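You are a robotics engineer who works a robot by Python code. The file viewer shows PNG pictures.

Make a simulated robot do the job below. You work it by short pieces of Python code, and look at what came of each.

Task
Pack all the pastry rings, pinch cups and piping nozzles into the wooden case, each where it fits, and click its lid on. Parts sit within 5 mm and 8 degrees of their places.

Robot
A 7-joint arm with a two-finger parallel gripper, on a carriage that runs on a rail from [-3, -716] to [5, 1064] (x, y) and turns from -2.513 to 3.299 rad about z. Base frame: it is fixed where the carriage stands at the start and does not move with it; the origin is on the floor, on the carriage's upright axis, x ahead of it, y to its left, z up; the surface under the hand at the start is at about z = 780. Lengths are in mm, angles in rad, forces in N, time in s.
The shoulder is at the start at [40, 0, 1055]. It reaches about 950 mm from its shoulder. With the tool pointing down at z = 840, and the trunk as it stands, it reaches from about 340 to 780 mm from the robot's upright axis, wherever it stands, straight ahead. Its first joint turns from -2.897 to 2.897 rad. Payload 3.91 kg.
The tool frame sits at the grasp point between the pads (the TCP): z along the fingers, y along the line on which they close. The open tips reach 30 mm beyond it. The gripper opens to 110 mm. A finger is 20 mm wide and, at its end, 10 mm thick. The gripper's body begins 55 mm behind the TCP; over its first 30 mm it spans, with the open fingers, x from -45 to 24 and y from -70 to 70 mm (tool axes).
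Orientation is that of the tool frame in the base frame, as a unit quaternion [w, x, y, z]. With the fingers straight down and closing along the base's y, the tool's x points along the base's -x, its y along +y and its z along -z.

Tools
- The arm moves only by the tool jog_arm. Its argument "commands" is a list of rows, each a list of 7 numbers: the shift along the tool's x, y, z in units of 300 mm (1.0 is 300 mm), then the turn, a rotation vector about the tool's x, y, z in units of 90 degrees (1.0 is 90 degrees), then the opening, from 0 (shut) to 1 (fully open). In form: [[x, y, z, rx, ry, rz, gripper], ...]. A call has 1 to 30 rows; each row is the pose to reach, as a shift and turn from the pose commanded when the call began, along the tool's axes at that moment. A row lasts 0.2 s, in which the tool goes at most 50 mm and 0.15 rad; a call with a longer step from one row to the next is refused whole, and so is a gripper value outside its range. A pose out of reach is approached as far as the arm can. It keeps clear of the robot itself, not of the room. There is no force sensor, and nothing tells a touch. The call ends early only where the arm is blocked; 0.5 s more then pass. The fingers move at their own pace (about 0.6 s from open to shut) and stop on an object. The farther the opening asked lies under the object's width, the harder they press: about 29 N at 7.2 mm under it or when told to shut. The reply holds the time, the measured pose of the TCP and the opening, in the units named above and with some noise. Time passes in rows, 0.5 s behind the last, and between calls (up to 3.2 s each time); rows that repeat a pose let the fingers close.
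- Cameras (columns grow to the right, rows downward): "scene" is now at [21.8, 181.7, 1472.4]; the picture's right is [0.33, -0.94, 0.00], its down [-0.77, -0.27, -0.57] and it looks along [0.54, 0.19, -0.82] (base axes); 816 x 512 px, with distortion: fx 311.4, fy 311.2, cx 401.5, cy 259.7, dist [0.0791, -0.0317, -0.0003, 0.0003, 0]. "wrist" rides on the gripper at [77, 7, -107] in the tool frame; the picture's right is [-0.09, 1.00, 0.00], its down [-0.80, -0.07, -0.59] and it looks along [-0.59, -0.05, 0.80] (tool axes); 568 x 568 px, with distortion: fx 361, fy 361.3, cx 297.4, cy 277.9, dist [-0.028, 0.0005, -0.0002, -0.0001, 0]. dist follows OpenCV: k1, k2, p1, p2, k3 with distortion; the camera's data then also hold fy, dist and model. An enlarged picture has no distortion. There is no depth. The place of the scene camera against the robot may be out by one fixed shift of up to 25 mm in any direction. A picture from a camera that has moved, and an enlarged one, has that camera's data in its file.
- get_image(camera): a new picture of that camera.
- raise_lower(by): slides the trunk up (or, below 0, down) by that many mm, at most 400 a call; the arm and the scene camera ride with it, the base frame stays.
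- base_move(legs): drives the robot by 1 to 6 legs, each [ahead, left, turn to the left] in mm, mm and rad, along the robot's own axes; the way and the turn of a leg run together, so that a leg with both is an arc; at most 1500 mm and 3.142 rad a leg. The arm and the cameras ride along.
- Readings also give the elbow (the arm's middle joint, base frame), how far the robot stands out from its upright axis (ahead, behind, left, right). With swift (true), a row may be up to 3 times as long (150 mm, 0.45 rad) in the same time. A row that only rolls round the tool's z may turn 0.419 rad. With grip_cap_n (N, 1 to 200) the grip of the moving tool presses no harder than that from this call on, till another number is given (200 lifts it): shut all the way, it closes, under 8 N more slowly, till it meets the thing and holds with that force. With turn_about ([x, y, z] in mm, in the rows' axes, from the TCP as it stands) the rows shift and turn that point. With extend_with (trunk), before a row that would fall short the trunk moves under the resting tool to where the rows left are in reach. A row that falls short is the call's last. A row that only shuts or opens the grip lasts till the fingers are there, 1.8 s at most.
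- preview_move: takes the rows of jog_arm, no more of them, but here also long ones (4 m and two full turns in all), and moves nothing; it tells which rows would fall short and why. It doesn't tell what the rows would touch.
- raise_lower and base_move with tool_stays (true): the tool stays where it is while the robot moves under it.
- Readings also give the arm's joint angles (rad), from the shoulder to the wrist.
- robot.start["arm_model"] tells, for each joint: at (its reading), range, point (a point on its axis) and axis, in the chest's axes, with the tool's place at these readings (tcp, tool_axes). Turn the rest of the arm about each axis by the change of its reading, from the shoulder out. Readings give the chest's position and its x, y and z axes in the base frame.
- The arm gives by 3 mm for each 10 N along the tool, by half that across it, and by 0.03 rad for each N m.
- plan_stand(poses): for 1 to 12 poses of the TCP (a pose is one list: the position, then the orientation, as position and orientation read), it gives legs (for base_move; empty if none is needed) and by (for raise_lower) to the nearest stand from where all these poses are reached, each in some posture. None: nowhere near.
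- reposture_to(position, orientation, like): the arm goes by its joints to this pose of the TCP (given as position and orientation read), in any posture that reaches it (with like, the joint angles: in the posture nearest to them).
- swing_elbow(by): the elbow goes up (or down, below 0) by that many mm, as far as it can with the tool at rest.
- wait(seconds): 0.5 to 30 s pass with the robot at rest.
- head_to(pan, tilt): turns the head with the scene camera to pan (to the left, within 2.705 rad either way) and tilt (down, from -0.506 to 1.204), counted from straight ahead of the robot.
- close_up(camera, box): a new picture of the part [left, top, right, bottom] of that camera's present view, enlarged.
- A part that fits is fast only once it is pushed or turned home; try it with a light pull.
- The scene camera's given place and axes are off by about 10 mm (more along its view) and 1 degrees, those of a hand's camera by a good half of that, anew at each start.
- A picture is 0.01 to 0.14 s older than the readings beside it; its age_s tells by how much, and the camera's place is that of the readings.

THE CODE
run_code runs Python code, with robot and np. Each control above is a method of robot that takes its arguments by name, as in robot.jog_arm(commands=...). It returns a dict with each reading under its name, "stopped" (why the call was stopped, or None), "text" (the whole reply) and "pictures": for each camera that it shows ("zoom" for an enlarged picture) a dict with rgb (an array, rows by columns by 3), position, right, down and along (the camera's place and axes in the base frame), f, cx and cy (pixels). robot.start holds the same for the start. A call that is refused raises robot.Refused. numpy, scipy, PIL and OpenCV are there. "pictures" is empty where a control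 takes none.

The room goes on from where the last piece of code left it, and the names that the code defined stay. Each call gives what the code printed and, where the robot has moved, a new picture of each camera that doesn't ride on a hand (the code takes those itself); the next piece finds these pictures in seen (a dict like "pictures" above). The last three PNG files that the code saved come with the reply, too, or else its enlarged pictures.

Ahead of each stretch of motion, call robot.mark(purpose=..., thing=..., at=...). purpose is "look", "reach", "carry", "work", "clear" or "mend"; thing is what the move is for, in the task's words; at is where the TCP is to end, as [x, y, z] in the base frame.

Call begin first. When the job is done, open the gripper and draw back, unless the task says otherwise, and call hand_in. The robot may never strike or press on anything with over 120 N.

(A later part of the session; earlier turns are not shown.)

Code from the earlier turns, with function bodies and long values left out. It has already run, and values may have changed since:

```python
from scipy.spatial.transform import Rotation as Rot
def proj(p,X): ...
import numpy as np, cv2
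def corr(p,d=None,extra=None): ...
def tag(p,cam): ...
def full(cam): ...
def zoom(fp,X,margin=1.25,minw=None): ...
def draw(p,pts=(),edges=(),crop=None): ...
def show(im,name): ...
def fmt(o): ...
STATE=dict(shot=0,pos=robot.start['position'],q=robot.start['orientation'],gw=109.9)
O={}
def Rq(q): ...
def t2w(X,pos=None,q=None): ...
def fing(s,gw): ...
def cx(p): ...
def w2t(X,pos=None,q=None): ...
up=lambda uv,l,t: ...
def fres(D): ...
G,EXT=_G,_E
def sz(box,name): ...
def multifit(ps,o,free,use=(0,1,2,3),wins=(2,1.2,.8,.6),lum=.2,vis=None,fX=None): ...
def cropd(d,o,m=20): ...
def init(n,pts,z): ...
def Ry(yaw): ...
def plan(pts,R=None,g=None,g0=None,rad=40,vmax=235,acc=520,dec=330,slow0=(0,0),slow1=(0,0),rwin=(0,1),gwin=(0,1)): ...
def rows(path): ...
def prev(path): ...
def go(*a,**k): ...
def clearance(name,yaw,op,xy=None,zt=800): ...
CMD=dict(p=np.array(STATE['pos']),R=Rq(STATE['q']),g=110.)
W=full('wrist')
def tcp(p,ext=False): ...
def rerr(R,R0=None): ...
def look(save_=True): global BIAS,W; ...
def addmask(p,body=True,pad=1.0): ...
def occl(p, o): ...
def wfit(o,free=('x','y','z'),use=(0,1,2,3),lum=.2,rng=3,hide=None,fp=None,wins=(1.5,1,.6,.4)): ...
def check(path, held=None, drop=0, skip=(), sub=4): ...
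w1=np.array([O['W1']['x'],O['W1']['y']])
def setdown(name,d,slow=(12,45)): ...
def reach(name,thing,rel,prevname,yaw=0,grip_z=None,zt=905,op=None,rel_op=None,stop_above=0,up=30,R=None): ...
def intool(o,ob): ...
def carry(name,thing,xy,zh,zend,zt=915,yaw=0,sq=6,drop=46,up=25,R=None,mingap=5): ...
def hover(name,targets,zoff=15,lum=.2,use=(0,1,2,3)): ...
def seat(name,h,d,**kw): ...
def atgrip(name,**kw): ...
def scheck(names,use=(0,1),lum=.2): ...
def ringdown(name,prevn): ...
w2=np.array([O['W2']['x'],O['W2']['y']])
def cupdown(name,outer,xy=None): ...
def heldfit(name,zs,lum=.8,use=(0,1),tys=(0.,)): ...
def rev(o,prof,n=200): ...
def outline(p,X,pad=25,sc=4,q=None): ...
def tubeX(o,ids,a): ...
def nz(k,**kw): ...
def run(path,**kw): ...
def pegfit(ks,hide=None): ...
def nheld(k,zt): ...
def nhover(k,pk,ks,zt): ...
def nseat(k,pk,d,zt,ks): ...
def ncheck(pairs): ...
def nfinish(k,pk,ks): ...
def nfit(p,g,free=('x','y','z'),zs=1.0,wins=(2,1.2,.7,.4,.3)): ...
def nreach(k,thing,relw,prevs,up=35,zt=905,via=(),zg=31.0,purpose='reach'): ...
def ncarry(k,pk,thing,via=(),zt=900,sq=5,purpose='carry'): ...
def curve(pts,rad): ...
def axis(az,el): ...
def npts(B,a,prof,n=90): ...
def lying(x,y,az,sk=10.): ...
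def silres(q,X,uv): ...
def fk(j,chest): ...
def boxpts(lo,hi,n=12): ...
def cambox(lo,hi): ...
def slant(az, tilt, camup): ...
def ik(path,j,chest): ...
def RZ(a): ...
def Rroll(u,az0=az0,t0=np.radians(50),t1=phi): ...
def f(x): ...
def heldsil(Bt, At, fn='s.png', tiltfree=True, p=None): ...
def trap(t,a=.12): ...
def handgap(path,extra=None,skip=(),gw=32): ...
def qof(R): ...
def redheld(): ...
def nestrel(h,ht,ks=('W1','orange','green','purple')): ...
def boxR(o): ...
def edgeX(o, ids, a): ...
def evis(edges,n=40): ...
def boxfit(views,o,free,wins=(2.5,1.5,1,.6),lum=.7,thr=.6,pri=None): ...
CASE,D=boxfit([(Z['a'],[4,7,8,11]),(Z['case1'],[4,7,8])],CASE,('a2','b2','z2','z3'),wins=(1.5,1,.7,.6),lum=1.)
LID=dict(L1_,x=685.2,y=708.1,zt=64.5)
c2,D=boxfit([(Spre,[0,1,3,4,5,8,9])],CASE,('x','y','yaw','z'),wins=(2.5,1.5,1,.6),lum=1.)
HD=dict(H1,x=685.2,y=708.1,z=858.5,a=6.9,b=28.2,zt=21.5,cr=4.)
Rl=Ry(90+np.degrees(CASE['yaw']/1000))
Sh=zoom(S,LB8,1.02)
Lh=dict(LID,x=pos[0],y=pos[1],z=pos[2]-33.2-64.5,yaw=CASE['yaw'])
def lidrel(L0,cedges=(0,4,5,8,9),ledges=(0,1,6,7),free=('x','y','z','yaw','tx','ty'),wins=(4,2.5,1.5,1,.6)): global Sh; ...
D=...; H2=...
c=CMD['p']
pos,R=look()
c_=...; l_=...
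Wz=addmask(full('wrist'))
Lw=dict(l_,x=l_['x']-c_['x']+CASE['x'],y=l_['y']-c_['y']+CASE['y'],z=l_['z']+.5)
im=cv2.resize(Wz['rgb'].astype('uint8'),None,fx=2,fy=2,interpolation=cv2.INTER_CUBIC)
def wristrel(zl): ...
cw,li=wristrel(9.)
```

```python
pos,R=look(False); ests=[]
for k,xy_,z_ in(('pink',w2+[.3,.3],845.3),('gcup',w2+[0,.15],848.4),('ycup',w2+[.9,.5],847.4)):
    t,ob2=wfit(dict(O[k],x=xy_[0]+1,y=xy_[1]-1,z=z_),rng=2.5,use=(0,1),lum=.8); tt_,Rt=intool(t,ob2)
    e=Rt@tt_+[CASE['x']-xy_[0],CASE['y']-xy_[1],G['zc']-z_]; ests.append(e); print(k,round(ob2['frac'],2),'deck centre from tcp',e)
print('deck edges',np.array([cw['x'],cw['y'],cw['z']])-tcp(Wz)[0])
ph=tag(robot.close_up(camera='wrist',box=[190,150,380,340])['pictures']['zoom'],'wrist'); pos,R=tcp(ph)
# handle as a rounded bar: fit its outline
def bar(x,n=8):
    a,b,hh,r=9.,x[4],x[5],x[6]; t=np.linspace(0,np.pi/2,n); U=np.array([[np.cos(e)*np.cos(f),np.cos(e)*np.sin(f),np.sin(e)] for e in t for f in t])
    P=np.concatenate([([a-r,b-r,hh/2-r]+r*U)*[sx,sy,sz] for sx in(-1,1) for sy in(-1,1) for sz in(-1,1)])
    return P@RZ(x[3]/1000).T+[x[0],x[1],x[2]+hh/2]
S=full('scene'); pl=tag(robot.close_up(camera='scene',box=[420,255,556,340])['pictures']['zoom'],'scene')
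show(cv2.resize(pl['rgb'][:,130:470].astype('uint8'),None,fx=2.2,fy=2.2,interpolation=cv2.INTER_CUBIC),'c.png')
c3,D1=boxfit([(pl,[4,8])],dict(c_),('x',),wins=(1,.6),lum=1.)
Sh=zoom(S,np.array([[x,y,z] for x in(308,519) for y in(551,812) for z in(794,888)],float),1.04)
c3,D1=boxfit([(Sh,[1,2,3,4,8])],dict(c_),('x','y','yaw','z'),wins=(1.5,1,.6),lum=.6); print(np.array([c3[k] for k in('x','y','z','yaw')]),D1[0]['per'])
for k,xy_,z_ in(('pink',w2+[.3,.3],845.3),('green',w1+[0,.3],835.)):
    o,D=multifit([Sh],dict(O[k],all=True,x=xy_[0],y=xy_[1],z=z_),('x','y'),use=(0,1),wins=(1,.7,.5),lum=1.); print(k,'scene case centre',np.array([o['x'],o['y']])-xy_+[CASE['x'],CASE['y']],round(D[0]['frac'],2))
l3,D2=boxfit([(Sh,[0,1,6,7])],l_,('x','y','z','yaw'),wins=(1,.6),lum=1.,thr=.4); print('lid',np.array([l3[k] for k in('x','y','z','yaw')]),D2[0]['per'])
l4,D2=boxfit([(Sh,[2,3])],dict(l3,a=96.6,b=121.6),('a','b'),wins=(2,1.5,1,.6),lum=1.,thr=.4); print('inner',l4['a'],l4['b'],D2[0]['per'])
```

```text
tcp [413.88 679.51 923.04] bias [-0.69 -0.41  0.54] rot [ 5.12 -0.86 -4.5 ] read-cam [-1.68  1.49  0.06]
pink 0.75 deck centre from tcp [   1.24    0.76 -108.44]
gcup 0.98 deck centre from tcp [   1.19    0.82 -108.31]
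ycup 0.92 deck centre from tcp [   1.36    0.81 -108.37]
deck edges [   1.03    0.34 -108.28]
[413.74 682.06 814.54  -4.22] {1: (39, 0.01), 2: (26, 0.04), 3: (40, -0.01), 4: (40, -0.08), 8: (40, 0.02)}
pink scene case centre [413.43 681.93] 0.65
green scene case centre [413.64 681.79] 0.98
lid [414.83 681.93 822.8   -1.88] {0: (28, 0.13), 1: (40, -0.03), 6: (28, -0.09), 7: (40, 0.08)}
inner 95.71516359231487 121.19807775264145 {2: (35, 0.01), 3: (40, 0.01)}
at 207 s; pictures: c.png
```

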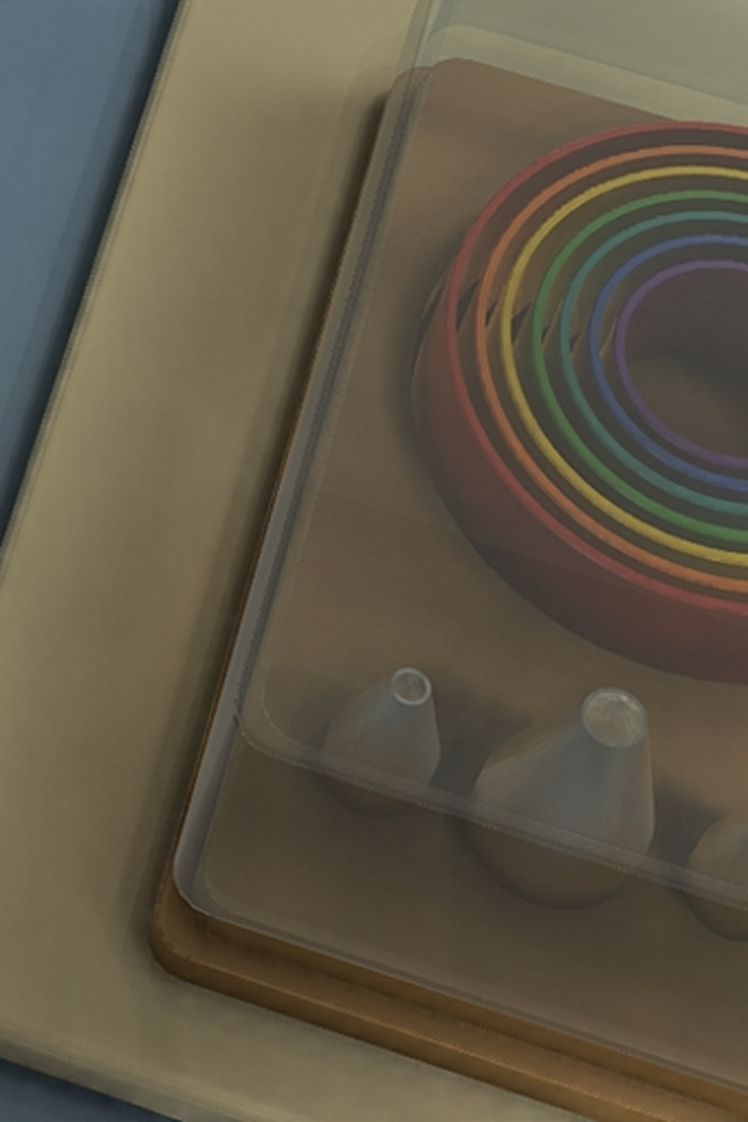

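```python
c=CMD['p']; go([c+[.4,-.2,-3],c+[.4,-.2,-21]],R=RZ(-.003)@CMD['R'],rad=1.5,vmax=28,rwin=(0,.25))
pos,R=look()
def lidstate(z0):
    S=full('scene'); Sh=zoom(S,np.array([[x,y,z] for x in(308,519) for y in(551,812) for z in(794,880)],float),1.04)
    c3,D1=boxfit([(Sh,[2,3,4,8])],dict(c2),('x','y'),wins=(1.5,1,.6),lum=.6)
    l3,D2=boxfit([(Sh,[6,7])],dict(LID,x=c3['x'],y=c3['y'],z=z0,yaw=c3['yaw']),('z',),wins=(5,3,1.5,1,.6),lum=1.,thr=.4)
    l4,D3=boxfit([(Sh,[6,7])],l3,('z','x','tx','ty'),wins=(1.5,1,.6),lum=1.,thr=.4)
    print('case',np.array([c3[k] for k in('x','y','z')]),'lid rim over ledge',round(l3['z']-c3['z']-c3['z2'],2),D2[0]['per']); print('  free',np.array([l4['x']-c3['x'],l4['z']-c3['z']-c3['z2'],l4['tx'],l4['ty']]))
    show(Sh['rgb'],'c.png'); return Sh
Sh=lidstate(804.)
```

```text
t 208.5 pos [413.2, 680.4, 903.6] q [0.001, -0.706, 0.708, 0.001] gw 17.5 stopped None j [0.721, 0.539, 0.977, 2.288, -0.749, 0.674, -0.761]
   rows 4 err [-1.77  0.68  2.1 ] rot [ 2.83 -0.01  1.4 ]
   tcp [413.79 679.54 902.2 ] bias [-1.18 -0.18  0.7 ] rot [3.43 1.41 0.42] read-cam [-0.59  0.86  1.4 ]
case [413.71 681.95 814.59] lid rim over ledge 1.08 {6: (29, -0.12), 7: (40, 0.09)}
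  free [ 0.1   1.26 -3.72  9.38]
at 209 s; pictures: scene, w.png, c.png
```

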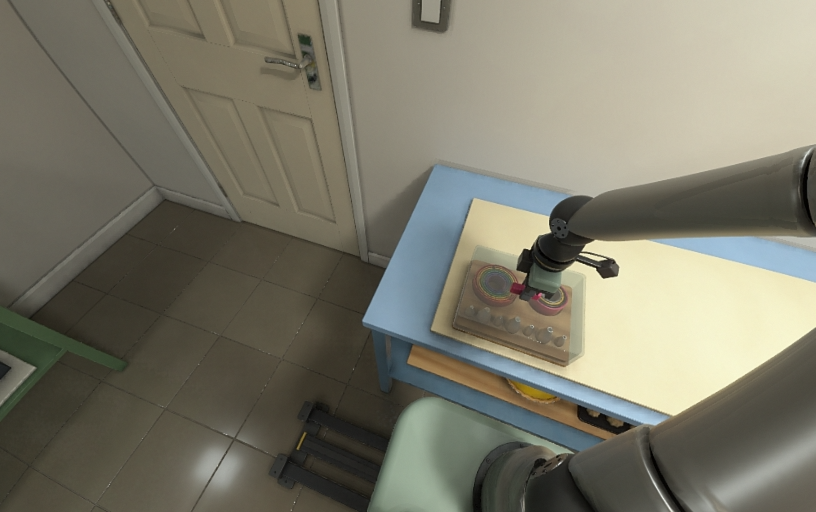

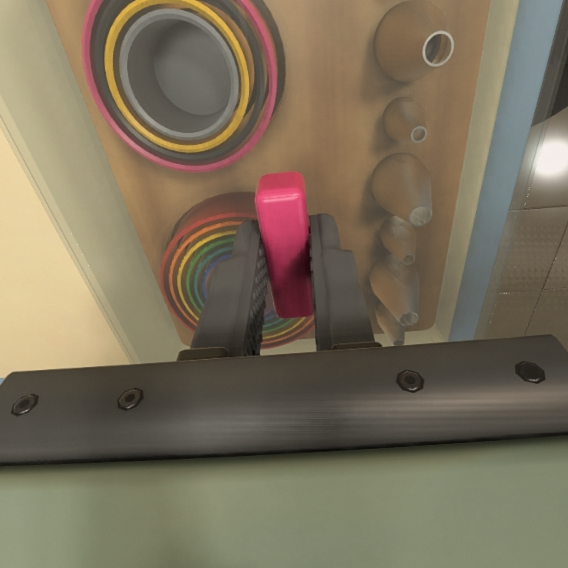

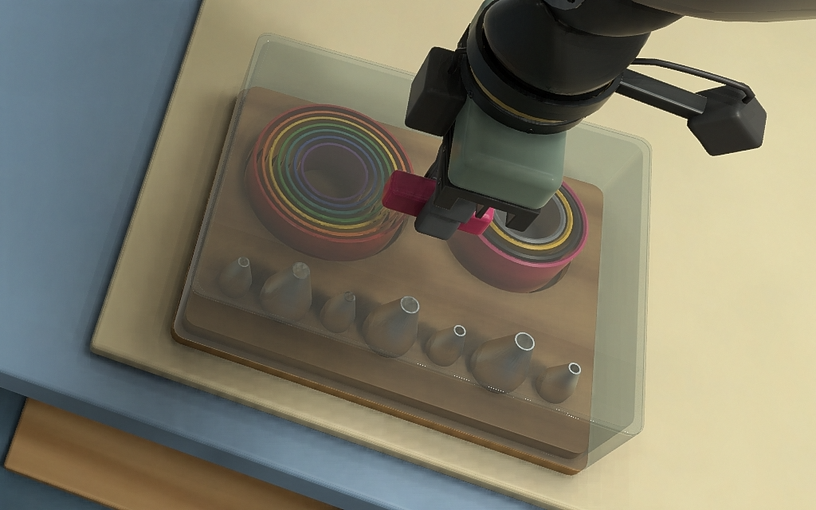

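```python
HB=None
def gauge(tagn):
    global HB
    pos,R=look(False); zs=[]
    for k,xy_,z_ in(('pink',w2+[.3,.3],845.3),('gcup',w2+[0,.15],848.4),('ycup',w2+[.9,.5],847.4)):
        t,ob2=wfit(dict(O[k],x=xy_[0]+1,y=xy_[1]-1,z=z_),rng=2.5,use=(0,1),lum=.8); tt_,Rt=intool(t,ob2); zs.append(Rt@tt_+[CASE['x']-xy_[0],CASE['y']-xy_[1],G['zc']-z_])
    ph=tag(robot.close_up(camera='wrist',box=[190,150,380,340])['pictures']['zoom'],'wrist'); pos,R=tcp(ph)
    hd=dict(HD,x=pos[0],y=pos[1]+.8,z=pos[2]-(33.2 if HB is None else HB),yaw=-5.,a=8.4,cr=5.)
    H2,D=boxfit([(ph,[4,5,6,3])],hd,('x','y','z','yaw'),wins=(2.5,1.5,.8,.4),lum=.2,thr=2); hh=intool(H2,D[0])[0]; HB=hh[2]
    dz=-np.mean(zs,0)[2]; print(tagn,'cmd z',round(CMD['p'][2],1),'read',STATE['pos'][2],'deck from tcp',np.mean(zs,0),'handle',hh,'lid top over deck',round(dz-hh[2],2)); return dz,hh
g0_=gauge('set on')
robot.mark(purpose='work',thing='lid of the wooden case',at=[CASE['x'],CASE['y'],900.])
zN=CMD['p'][2]; go([CMD['p']+[0,0,-14]],vmax=22)
g1_=gauge('pressed'); Sh=lidstate(803.5)
```

```text
tcp [413.79 679.54 902.2 ] bias [-1.18 -0.18  0.7 ] rot [3.43 1.41 0.42] read-cam [-0.59  0.86  1.4 ]
set on cmd z 901.5 read 903.6 deck from tcp [  0.7    1.37 -88.  ] handle [-0.5   0.16 32.75] lid top over deck 55.25
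t 209.5 pos [413.2, 681.1, 901.5] q [0.002, -0.707, 0.708, -0.001] gw 17.5 stopped None j [0.709, 0.546, 0.965, 2.285, -0.756, 0.67, -0.754]
   rows 4 err [-1.77  1.38 14.  ] rot [ 1.4  -4.24  2.82]
   tcp [414.11 679.32 900.7 ] bias [-0.87 -0.4  13.2 ] rot [ 3.24 -1.27 -0.01] read-cam [-0.91  1.78  0.8 ]
pressed cmd z 887.5 read 901.5 deck from tcp [  0.25   1.05 -86.73] handle [-0.53  0.2  32.75] lid top over deck 53.98
case [413.64 681.96 814.59] lid rim over ledge -0.28 {6: (33, 0.15), 7: (38, -0.18)}
  free [ 0.94 -0.61 -4.33  7.97]
at 210 s; pictures: scene, c.png
```

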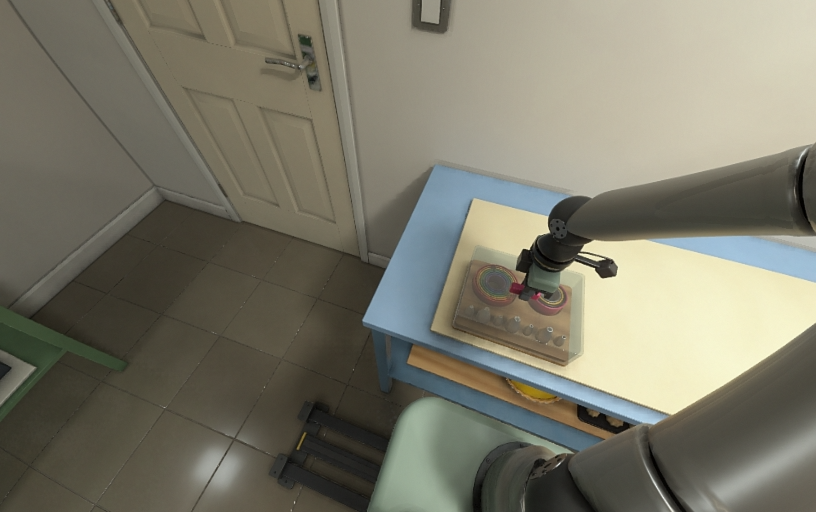

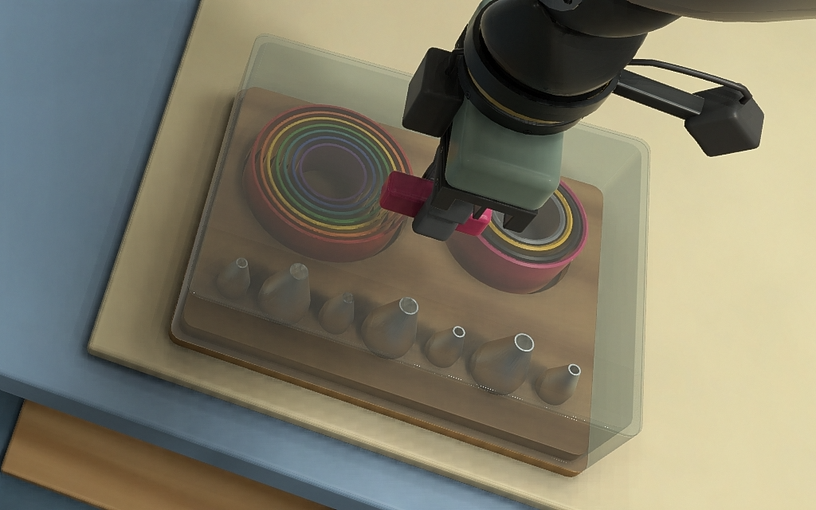

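```python
go([[CMD['p'][0],CMD['p'][1],zN+1.5]],vmax=28)
g2_=gauge('pulled'); Sh=lidstate(803.5)
```

```text
t 210.5 pos [412.0, 680.8, 905.4] q [0.001, -0.706, 0.708, 0.001] gw 17.5 stopped None j [0.723, 0.534, 0.977, 2.286, -0.74, 0.674, -0.768]
   rows 3 err [-2.97  1.08  2.4 ] rot [ 2.83 -0.01  1.4 ]
   tcp [414.25 678.66 903.6 ] bias [-0.72 -1.06  0.6 ] rot [ 5.73 -1.52 -2.93] read-cam [-2.25  2.14  1.8 ]
pulled cmd z 903.0 read 905.4 deck from tcp [  0.49   1.21 -89.43] handle [-0.46  0.21 32.64] lid top over deck 56.79
case [413.82 682.02 814.59] lid rim over ledge 2.19 {6: (27, 0.1), 7: (40, -0.11)}
  free [ 0.45  2.1  -0.96  8.63]
at 210 s; pictures: scene, c.png
```

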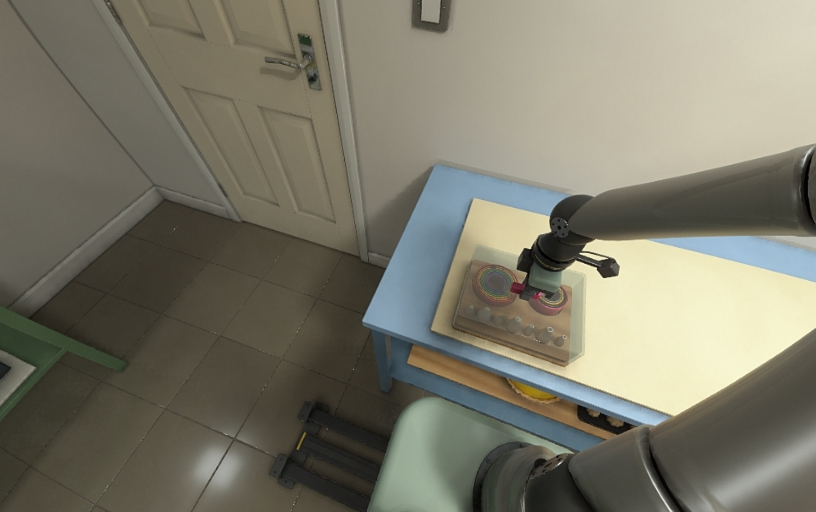

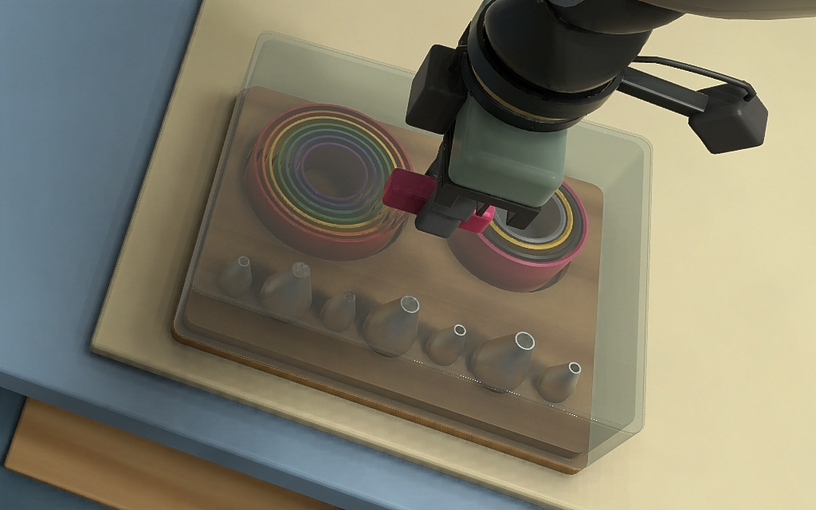

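```python
robot.mark(purpose='work',thing='lid of the wooden case',at=[CASE['x'],CASE['y'],900.])
xyN=CMD['p'][:2].copy()
go([[xyN[0],xyN[1],zN+15]],vmax=50)
g3_=gauge('clear'); print('offset from set-on',)
go([[xyN[0],xyN[1],zN-23.5]],vmax=28)
g4_=gauge('pressed 2'); Sh=lidstate(803.5)
pl=tag(robot.close_up(camera='scene',box=[440,295,576,380])['pictures']['zoom'],'scene'); Ppressed=pl; show(cv2.resize(pl['rgb'].astype('uint8'),None,fx=1.8,fy=1.8,interpolation=cv2.INTER_CUBIC),'s.png')
```

```text
t 211.1 pos [413.6, 680.3, 918.0] q [0.0, -0.706, 0.708, 0.0] gw 17.5 stopped None j [0.759, 0.508, 1.019, 2.283, -0.696, 0.698, -0.803]
   rows 2 err [-1.37  0.58  1.5 ] rot [-0.   0.   1.4]
   tcp [413.58 679.   916.75] bias [-1.39 -0.72  0.25] rot [ 5.09 -2.19 -2.27] read-cam [0.02 1.3  1.25]
clear cmd z 916.5 read 918.0 deck from tcp [   1.27    1.83 -102.56] handle [-0.53  0.2  32.83] lid top over deck 69.73
offset from set-on
t 213.5 pos [414.3, 681.9, 899.9] q [0.001, -0.706, 0.709, -0.001] gw 17.6 stopped stopped in row 8: the arm was blocked; the commanded pose is now the measured one j [0.698, 0.539, 0.953, 2.283, -0.745, 0.667, -0.763]
   rows 8 err [-0.67  2.18 21.9 ] rot [-0.01 -2.83 -0.01]
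time_s: 213.5
position: [414.3, 681.9, 899.9]
orientation: [0.001, -0.706, 0.709, -0.001]
grip_width: 17.6
joint angles: [0.698, 0.539, 0.953, 2.283, -0.745, 0.667, -0.763]
elbow: [226.5, 523.3, 1370.6]
joints allow a turn about the tool's z of: [5.585, -2.618]
trunk travel left (down, up): [-502.0, 88.0]
robot x, y, heading: [1.8, 637.0, -0.001]
stands out: [471.0, 209.0, 636.0, 1564.0]
chest position: [1.8, 638.9, 1056.1]
chest axes: [[1.0, -0.0039, 0.0002], [0.0039, 1.0, 0.0001], [-0.0002, -0.0001, 1.0]]
head pan, tilt: [0.34, 0.965]
stopped in row 8: the arm was blocked; the commanded pose is now the measured one
Traceback (most recent call last):
  File "code103", line 6, in <module>
    go([[xyN[0],xyN[1],zN-23.5]],vmax=28)
    ~~^^^^^^^^^^^^^^^^^^^^^^^^^^^^^^^^^^^
  File "code50", line 15, in run
    return _run0(path,**kw)
RuntimeError: stopped
at 213 s; pictures: scene, 548_zoom.png, 549_zoom.png, 550_zoom.png
```

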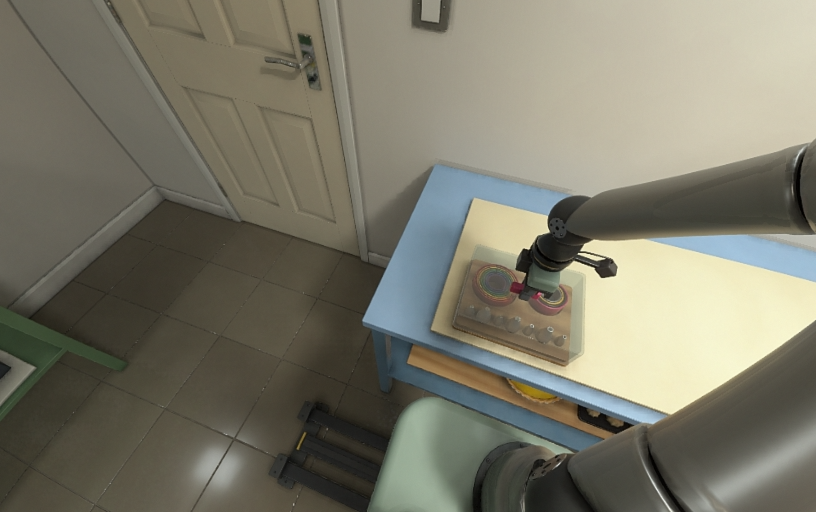

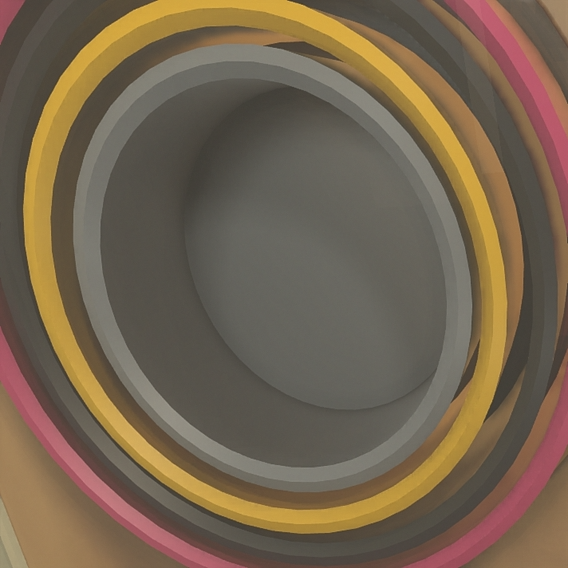

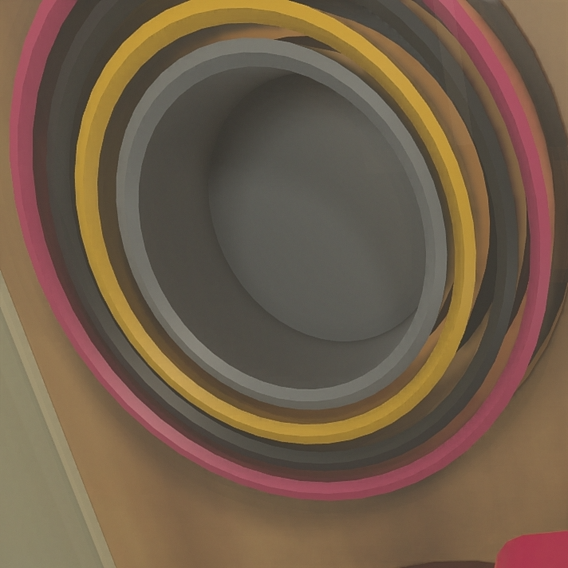

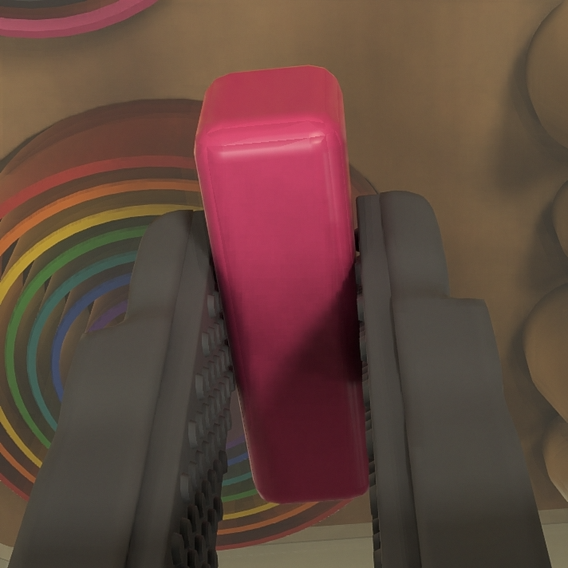

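```python
CMD.update(p=np.array(STATE['pos'],float),R=Rq(STATE['q']))
HB=31.
g4_=gauge('after press 2'); Sh=lidstate(803.5)
pl=tag(robot.close_up(camera='scene',box=[440,295,576,380])['pictures']['zoom'],'scene'); Ppressed=pl; show(cv2.resize(pl['rgb'].astype('uint8'),None,fx=1.8,fy=1.8,interpolation=cv2.INTER_CUBIC),'s.png')
```

```text
tcp [415.74 679.8  899.95] bias [ 1.44 -2.1   0.05] rot [ 1.34  3.   -1.21] read-cam [-1.44  2.1  -0.05]
after press 2 cmd z 899.9 read 899.9 deck from tcp [ -0.44   0.51 -84.94] handle [-0.45  0.22 30.06] lid top over deck 54.88
case [414.12 681.96 814.59] lid rim over ledge -0.07 {6: (28, 0.06), 7: (40, -0.05)}
  free [ 0.17 -0.18 -0.56  3.48]
at 213 s; pictures: c.png, s.png
```

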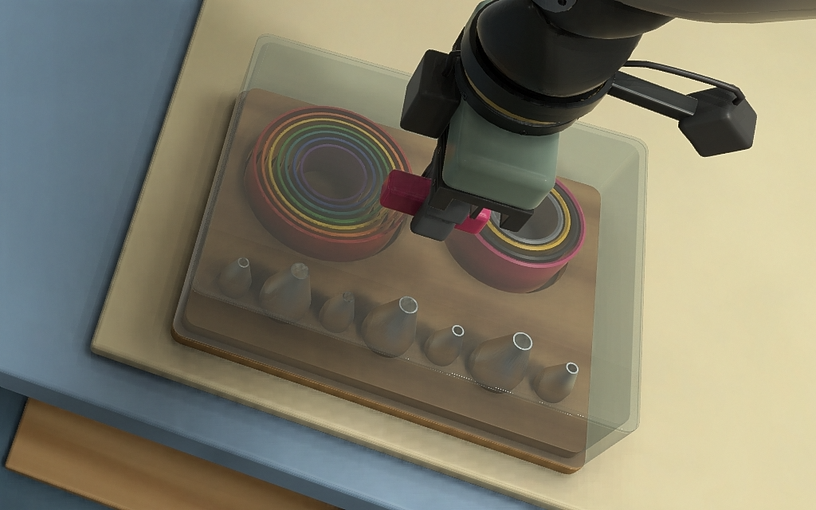

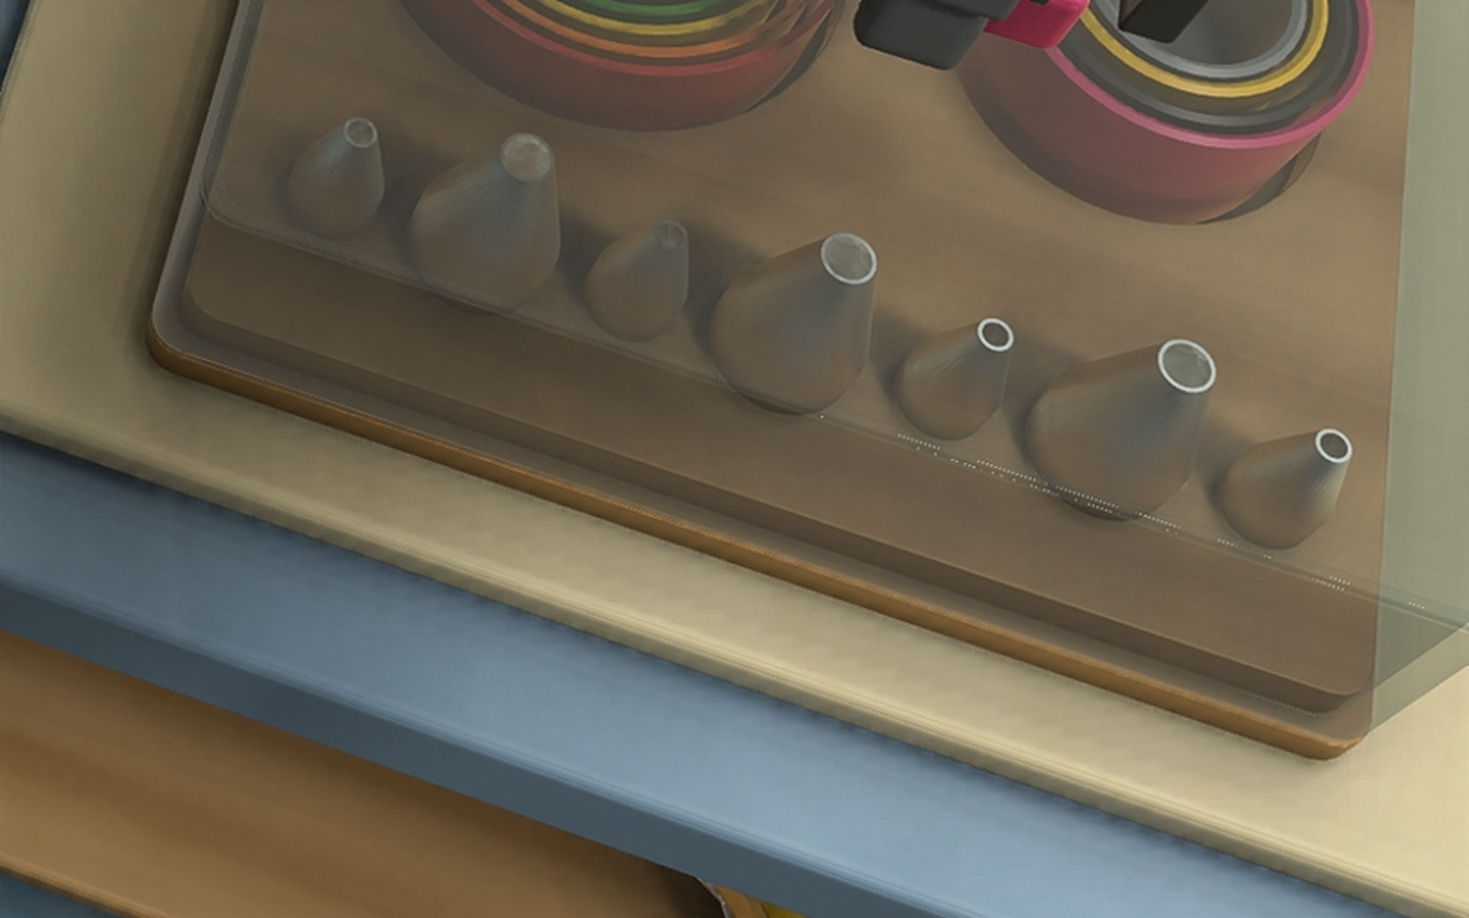

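```python
z1=CMD['p'][2]
go([CMD['p']+[0,0,2.]],vmax=15)
g5_=gauge('pulled 2'); Sh=lidstate(803.5)
```

```text
t 213.9 pos [414.4, 681.9, 900.3] q [-0.001, -0.706, 0.708, 0.0] gw 17.6 stopped None j [0.698, 0.539, 0.953, 2.283, -0.744, 0.67, -0.764]
   rows 1 err [ 0.1  0.  -1.6] rot [-1.41  4.24  1.41]
   tcp [415.79 679.2  900.16] bias [ 1.49 -2.7  -1.74] rot [0.19 3.52 1.42] read-cam [-1.39  2.7   0.14]
pulled 2 cmd z 901.9 read 900.3 deck from tcp [ -0.38   0.64 -85.32] handle [-0.47  0.21 30.09] lid top over deck 55.23
case [413.81 682.07 814.59] lid rim over ledge 1.32 {6: (35, 0.25), 7: (35, -0.28)}
  free [0.97 0.51 6.29 8.76]
at 214 s; pictures: scene, c.png
```

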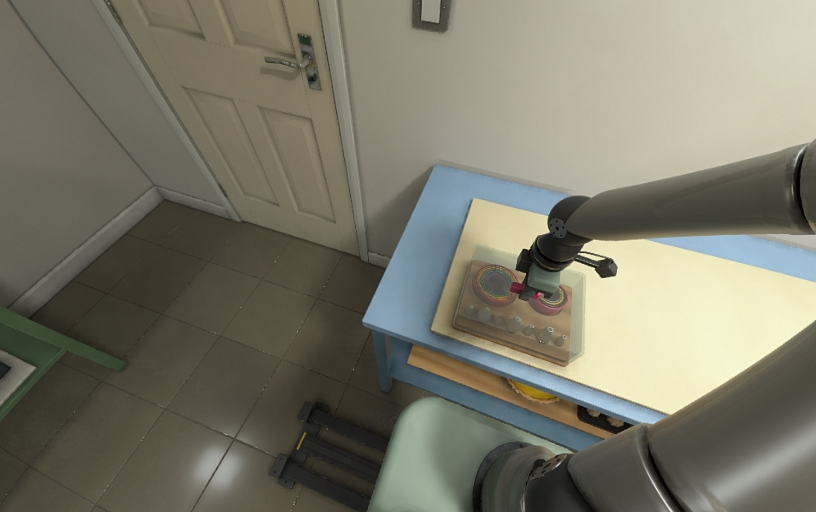

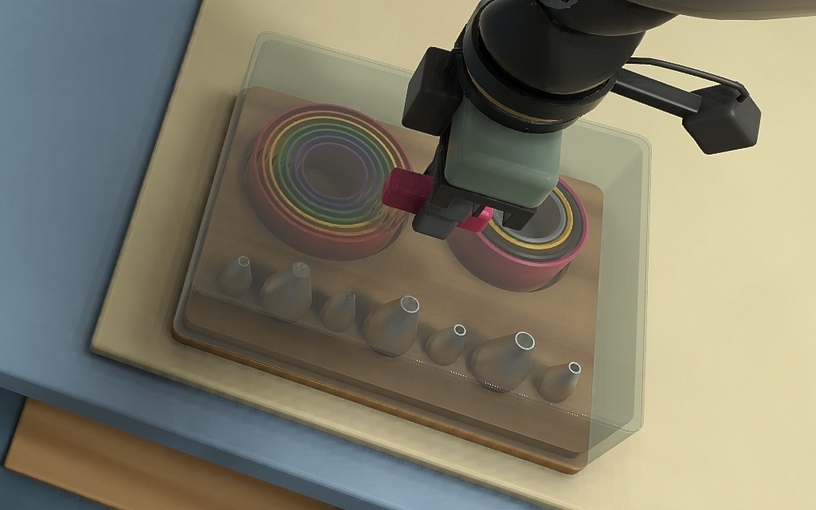

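```python
go([CMD['p']+[0,0,1.3]],vmax=15)
g6_=gauge('pulled 3'); Sh=lidstate(803.5)
```

```text
t 214.2 pos [415.2, 682.9, 901.8] q [-0.002, -0.706, 0.708, 0.0] gw 17.5 stopped None j [0.7, 0.539, 0.956, 2.279, -0.738, 0.675, -0.77]
   rows 1 err [ 0.9  1.  -1.4] rot [-2.82  5.66  1.41]
   tcp [415.9  680.93 901.19] bias [ 1.6  -0.97 -2.01] rot [-0.35  6.48 -0.27] read-cam [-0.7   1.97  0.61]
pulled 3 cmd z 903.2 read 901.8 deck from tcp [ -0.73   0.42 -86.86] handle [-0.48  0.14 30.09] lid top over deck 56.76
case [413.85 682.01 814.59] lid rim over ledge 2.33 {6: (33, 0.37), 7: (36, -0.21)}
  free [ 1.28  1.73  5.74 14.46]
at 214 s; pictures: scene, c.png
```

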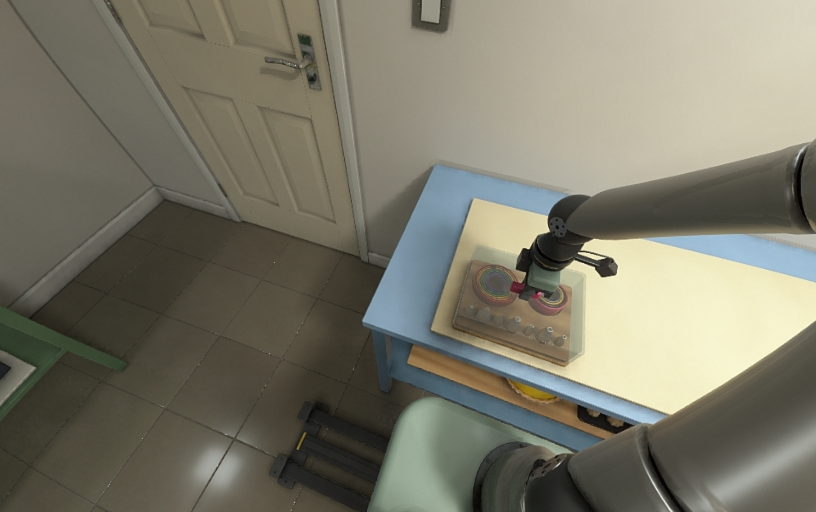

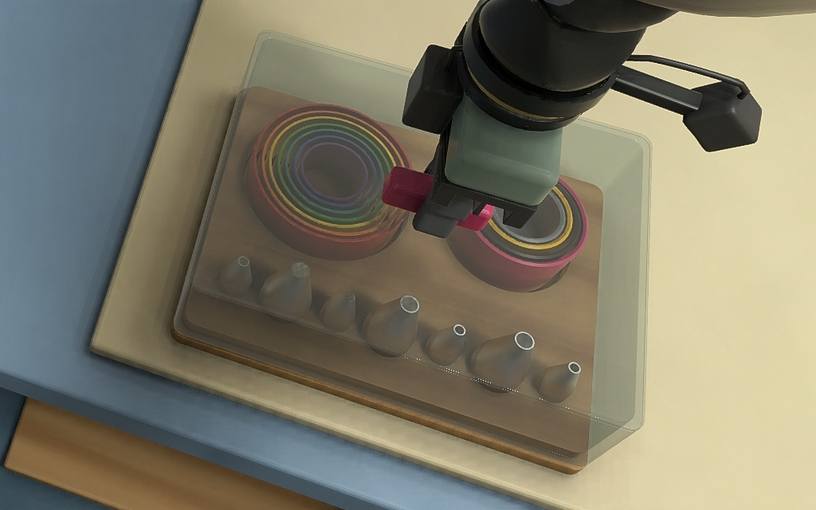

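```python
robot.mark(purpose='mend',thing='lid of the wooden case',at=[CASE['x'],CASE['y'],898.])
c=CMD['p'].copy(); Rlev=Rot.from_rotvec([.002,-.005,-.001]).as_matrix()@CMD['R']
go([c+[-.6,0,40]],R=Rlev,vmax=90,slow0=(12,35))
g7_=gauge('clear')
go([c+[-.6,0,19]],vmax=70)
g8_=gauge('hover'); cw,li=wristrel(g8_[0]-g8_[1][2]-64.75)
```

```text
t 215.6 pos [414.5, 681.0, 941.5] q [0.001, -0.706, 0.708, -0.002] gw 17.5 stopped None j [0.808, 0.457, 1.077, 2.262, -0.613, 0.747, -0.874]
   rows 5 err [ 0.8 -0.9 -1.7] rot [-3.42  3.59  2.4 ]
   tcp [415.46 679.85 940.6 ] bias [ 1.76 -2.05 -2.6 ] rot [-0.27  5.48  0.43] read-cam [-0.96  1.15  0.9 ]
clear cmd z 943.2 read 941.5 deck from tcp [  -0.77    0.53 -126.77] handle [-0.47  0.23 30.06] lid top over deck 96.71
t 216.6 pos [414.0, 682.4, 920.1] q [0.001, -0.706, 0.708, -0.001] gw 17.5 stopped None j [0.745, 0.497, 1.009, 2.274, -0.675, 0.702, -0.82]
   rows 3 err [ 0.3  0.5 -2.1] rot [-2.01  5.    2.41]
   tcp [416.89 681.53 919.24] bias [ 3.19 -0.37 -2.96] rot [0.37 5.83 2.28] read-cam [-2.89  0.87  0.86]
hover cmd z 922.2 read 920.1 deck from tcp [  -0.59   -0.11 -105.35] handle [-0.45  0.23 30.11] lid top over deck 75.23
deck [413.92 676.84 818.34  -3.75] {0: (33, -0.04), 1: (11, 0.02), 2: (33, -0.01)}
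lid-deck [-1.2   0.48  0.05] a 97.81 {0: (32, 0.01), 1: (12, -0.0), 2: (33, -0.0)}
at 217 s; pictures: scene, s.png
```

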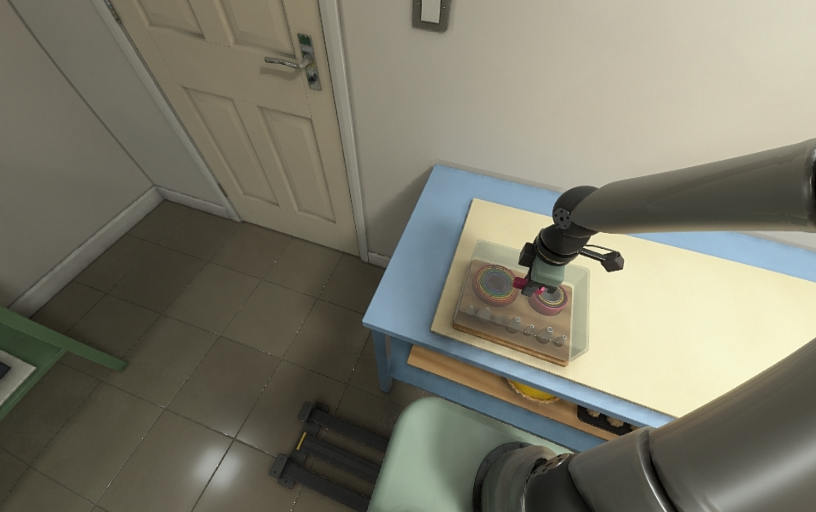

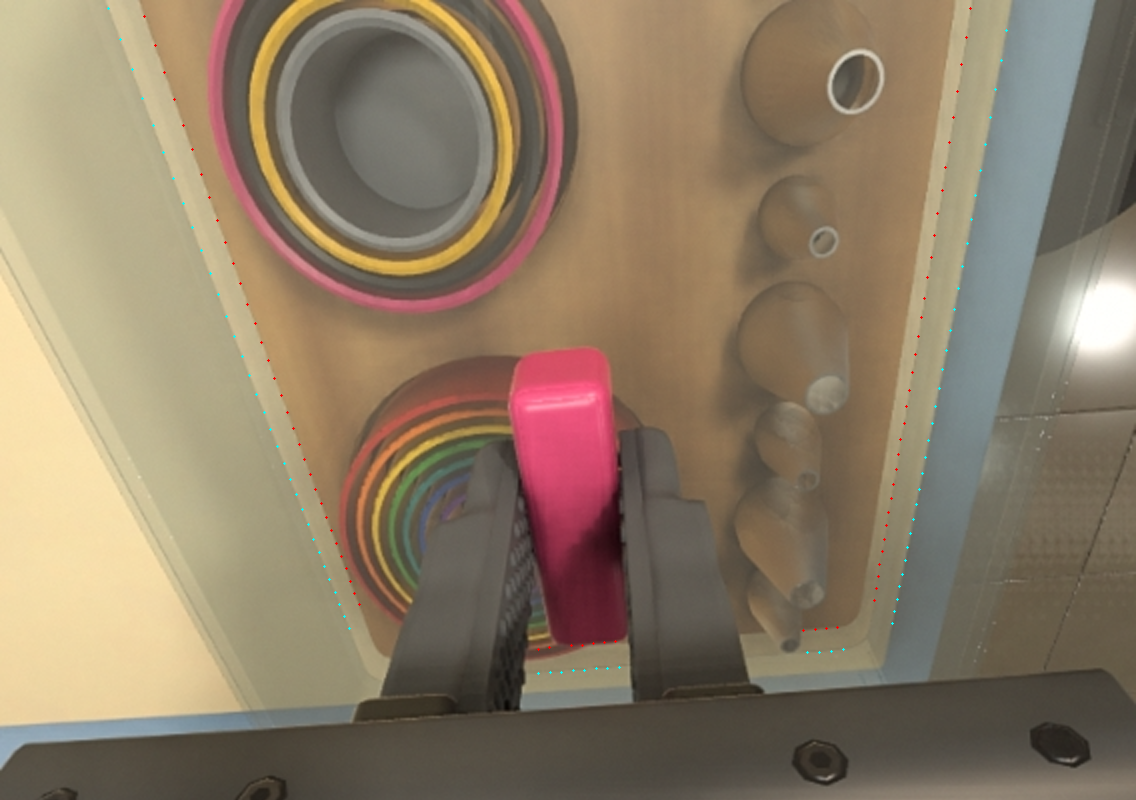

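```python
def wristrel(dt,zl):
    pw=addmask(full('wrist')); pos,R=tcp(pw); c0=pos+dt
    cw,D1=boxfit([(pw,[0,1,2])],dict(CASE,x=c0[0],y=c0[1],z=c0[2]),('x','y','z','yaw'),wins=(1.2,1,.8),lum=.5,thr=1)
    li=dict(LID,x=cw['x']+.4,y=cw['y']+.5,z=cw['z']+zl,yaw=cw['yaw'],a=96.,b=121.,cr=12.)
    li,D2=boxfit([(pw,[0,1,2])],li,('x','y','yaw','a'),wins=(1.5,1.2,.8),lum=1.,thr=.5)
    print('deck from tcp',np.array([cw[k] for k in('x','y','z')])-pos,round(cw['yaw'],1),D1[0]['per']); print('lid-deck',np.array([li[k]-cw[k] for k in('x','y','yaw')]),'a',round(li['a'],2),D2[0]['per'])
    im=cv2.resize(pw['rgb'].astype('uint8'),None,fx=2,fy=2,interpolation=cv2.INTER_CUBIC)
    for E,col in((D1[0]['e'],(255,0,0)),(D2[0]['e'],(0,255,255))):
        for u in E: cv2.circle(im,(int(u[0]*2+1),int(u[1]*2+1)),1,col,-1)
    show(im[:800],'s.png'); return cw,li
cw,li=wristrel(np.array([-.6,-.1,-105.35]),10.5)
S=full('scene'); Sh=zoom(S,np.array([[x,y,z] for x in(308,519) for y in(551,812) for z in(794,890)],float),1.04)
c3,D1=boxfit([(Sh,[1,2,3,4,8])],dict(c2),('x','y','yaw','z'),wins=(1.5,1,.6),lum=.6); print(np.array([c3[k] for k in('x','y','z','yaw')]),D1[0]['per'])
l3,D2=boxfit([(Sh,[0,1,6,7])],dict(l_,x=c3['x']+1,y=c3['y'],z=823.5),('x','y','z','yaw'),wins=(1.5,1,.6),lum=1.,thr=.4); print('lid',np.array([l3[k] for k in('x','y','z','yaw')]),D2[0]['per'])
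l4,D2=boxfit([(Sh,[2,3])],dict(l3,a=96,b=121.2),('a','b'),wins=(2,1.5,1,.6),lum=1.,thr=.4); print('inner',l4['a'],l4['b'],D2[0]['per'])
print(rerr(Rq(STATE['q']),Rl),rerr(tcp(W)[1],Rl))
```

```text
deck from tcp [  -0.68   -0.6  -105.39] -6.2 {0: (33, -0.0), 1: (11, -0.04), 2: (34, 0.01)}
lid-deck [1.08 2.29 3.7 ] a 95.67 {0: (34, -0.01), 1: (11, 0.01), 2: (34, -0.0)}
[413.62 682.2  814.96  -4.27] {1: (40, 0.0), 2: (24, -0.07), 3: (40, 0.03), 4: (40, -0.03), 8: (40, 0.05)}
lid [414.96 682.78 823.34  -4.63] {0: (40, -0.06), 1: (40, 0.08), 6: (30, 0.51), 7: (40, -0.14)}
inner 96.57223524917478 121.17132483227954 {2: (33, -0.01), 3: (40, 0.0)}
[-0.01 -2.83  2.4 ] [ 2.37 -1.99  2.26]
at 217 s; pictures: s.png
```

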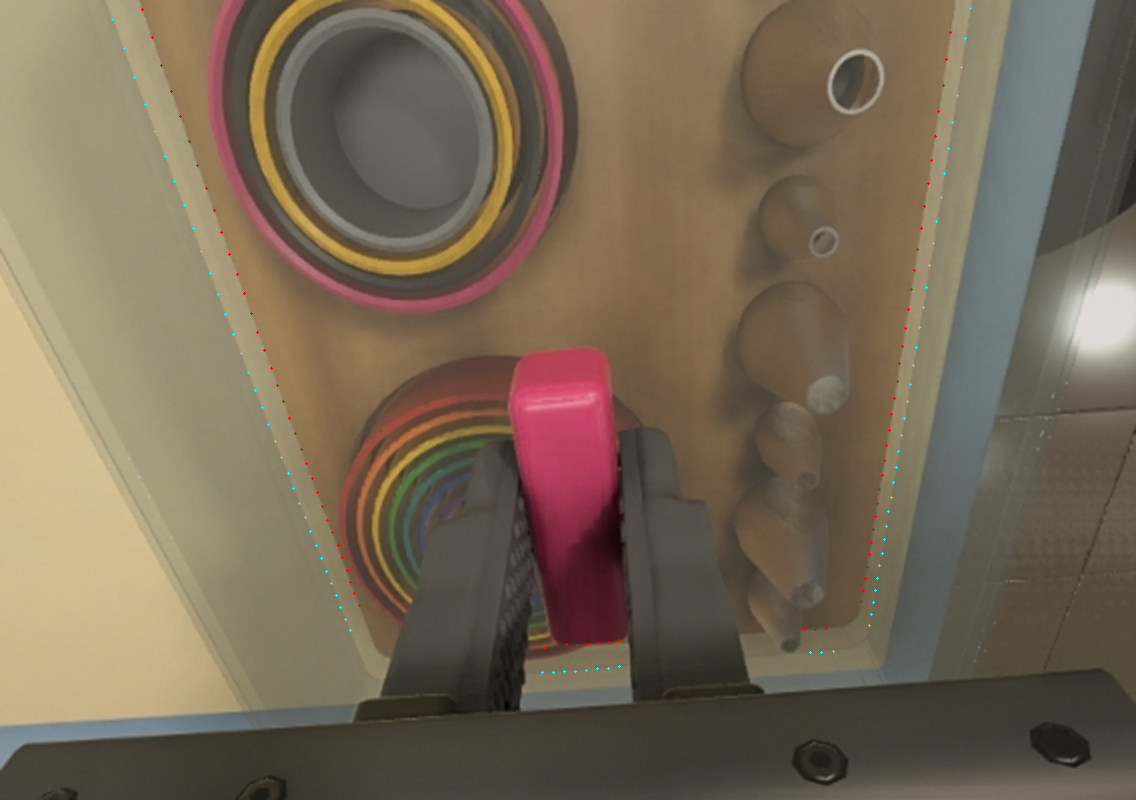

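```python
robot.mark(purpose='work',thing='lid of the wooden case',at=[CASE['x'],CASE['y'],898.])
c=CMD['p'].copy(); xyN=c[:2]+[-1.0,-.7]
go([[xyN[0],xyN[1],c[2]-3],[xyN[0],xyN[1],901.3]],R=RZ(-.002)@CMD['R'],rad=1.5,vmax=30,rwin=(0,.25))
g9_=gauge('set on')
assert g9_[0]-g9_[1][2]<57
CMD['g']=17.5
go([[xyN[0],xyN[1],886.]],g0=27,vmax=25)
g10_=gauge('pressed 3'); Sh=lidstate(803.5)
```

```text
t 217.7 pos [412.9, 679.9, 900.2] q [0.0, -0.706, 0.708, 0.0] gw 17.5 stopped None j [0.691, 0.532, 0.942, 2.288, -0.737, 0.658, -0.771]
   rows 4 err [ 0.2 -1.3 -1.1] rot [-1.99  7.83  4.41]
   tcp [413.87 679.34 898.86] bias [ 1.17 -1.86 -2.44] rot [0.66 6.16 1.37] read-cam [-0.97  0.56  1.34]
set on cmd z 901.3 read 900.2 deck from tcp [  0.44   0.77 -85.11] handle [-0.43  0.24 30.04] lid top over deck 55.07
t 219.2 pos [412.0, 680.9, 899.0] q [0.001, -0.706, 0.708, 0.0] gw 27.2 stopped None j [0.682, 0.536, 0.932, 2.288, -0.744, 0.651, -0.766]
   rows 5 err [-0.7 -0.3 13. ] rot [-0.58  6.41  4.42]
   tcp [413.13 680.65 898.16] bias [ 0.43 -0.55 12.16] rot [0.59 5.23 3.25] read-cam [-1.13  0.25  0.84]
pressed 3 cmd z 886.0 read 899.0 deck from tcp [  1.4    0.83 -83.9 ] handle [-0.37 -0.78 29.94] lid top over deck 53.96
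case [413.87 682.   814.59] lid rim over ledge -0.05 {6: (34, 0.17), 7: (38, -0.3)}
  free [ 0.89 -0.77 -0.76  3.11]
at 219 s; pictures: scene, c.png
```

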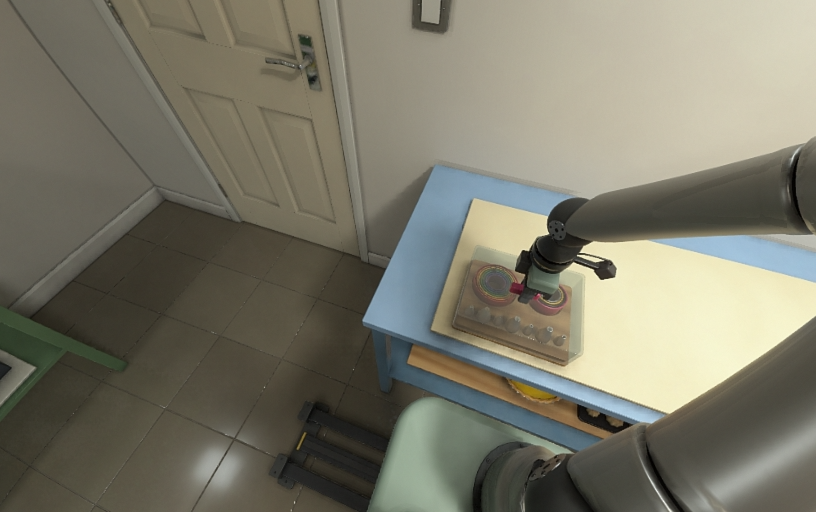

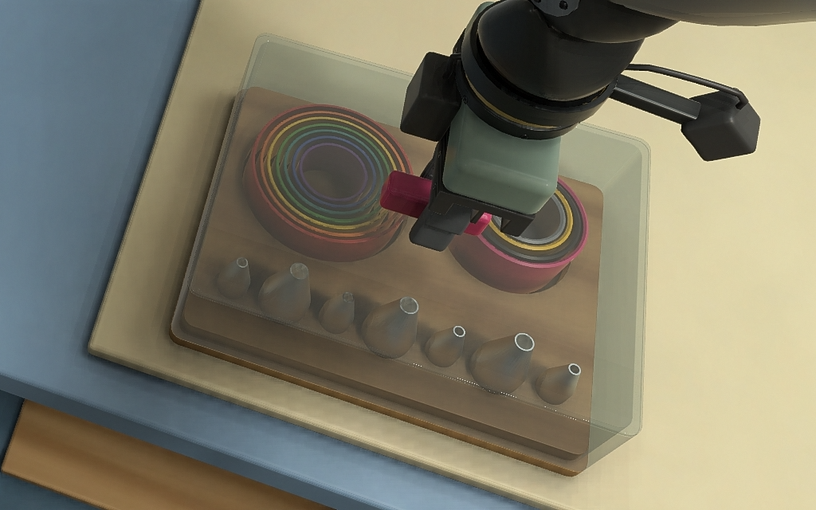

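```python
go([[xyN[0]+.8,xyN[1],903.]],vmax=25)
HB=32.
g11_=gauge('eased'); Sh=lidstate(803.5)
```

```text
t 220.3 pos [413.6, 679.8, 901.9] q [0.004, -0.706, 0.708, -0.002] gw 26.9 stopped None j [0.707, 0.538, 0.958, 2.29, -0.754, 0.658, -0.759]
   rows 4 err [ 0.1 -1.4 -1.1] rot [ 0.81 -0.67  4.42]
   tcp [415.77 679.03 901.5 ] bias [ 2.27 -2.17 -1.5 ] rot [3.28 1.37 2.93] read-cam [-2.17  0.77  0.4 ]
eased cmd z 903.0 read 901.9 deck from tcp [  0.02   1.85 -86.36] handle [-1.27  0.68 32.37] lid top over deck 53.99
case [413.88 681.93 814.59] lid rim over ledge -0.29 {6: (34, 0.2), 7: (40, -0.25)}
  free [ 0.78 -0.61 -1.32  4.71]
at 220 s; pictures: scene, c.png
```

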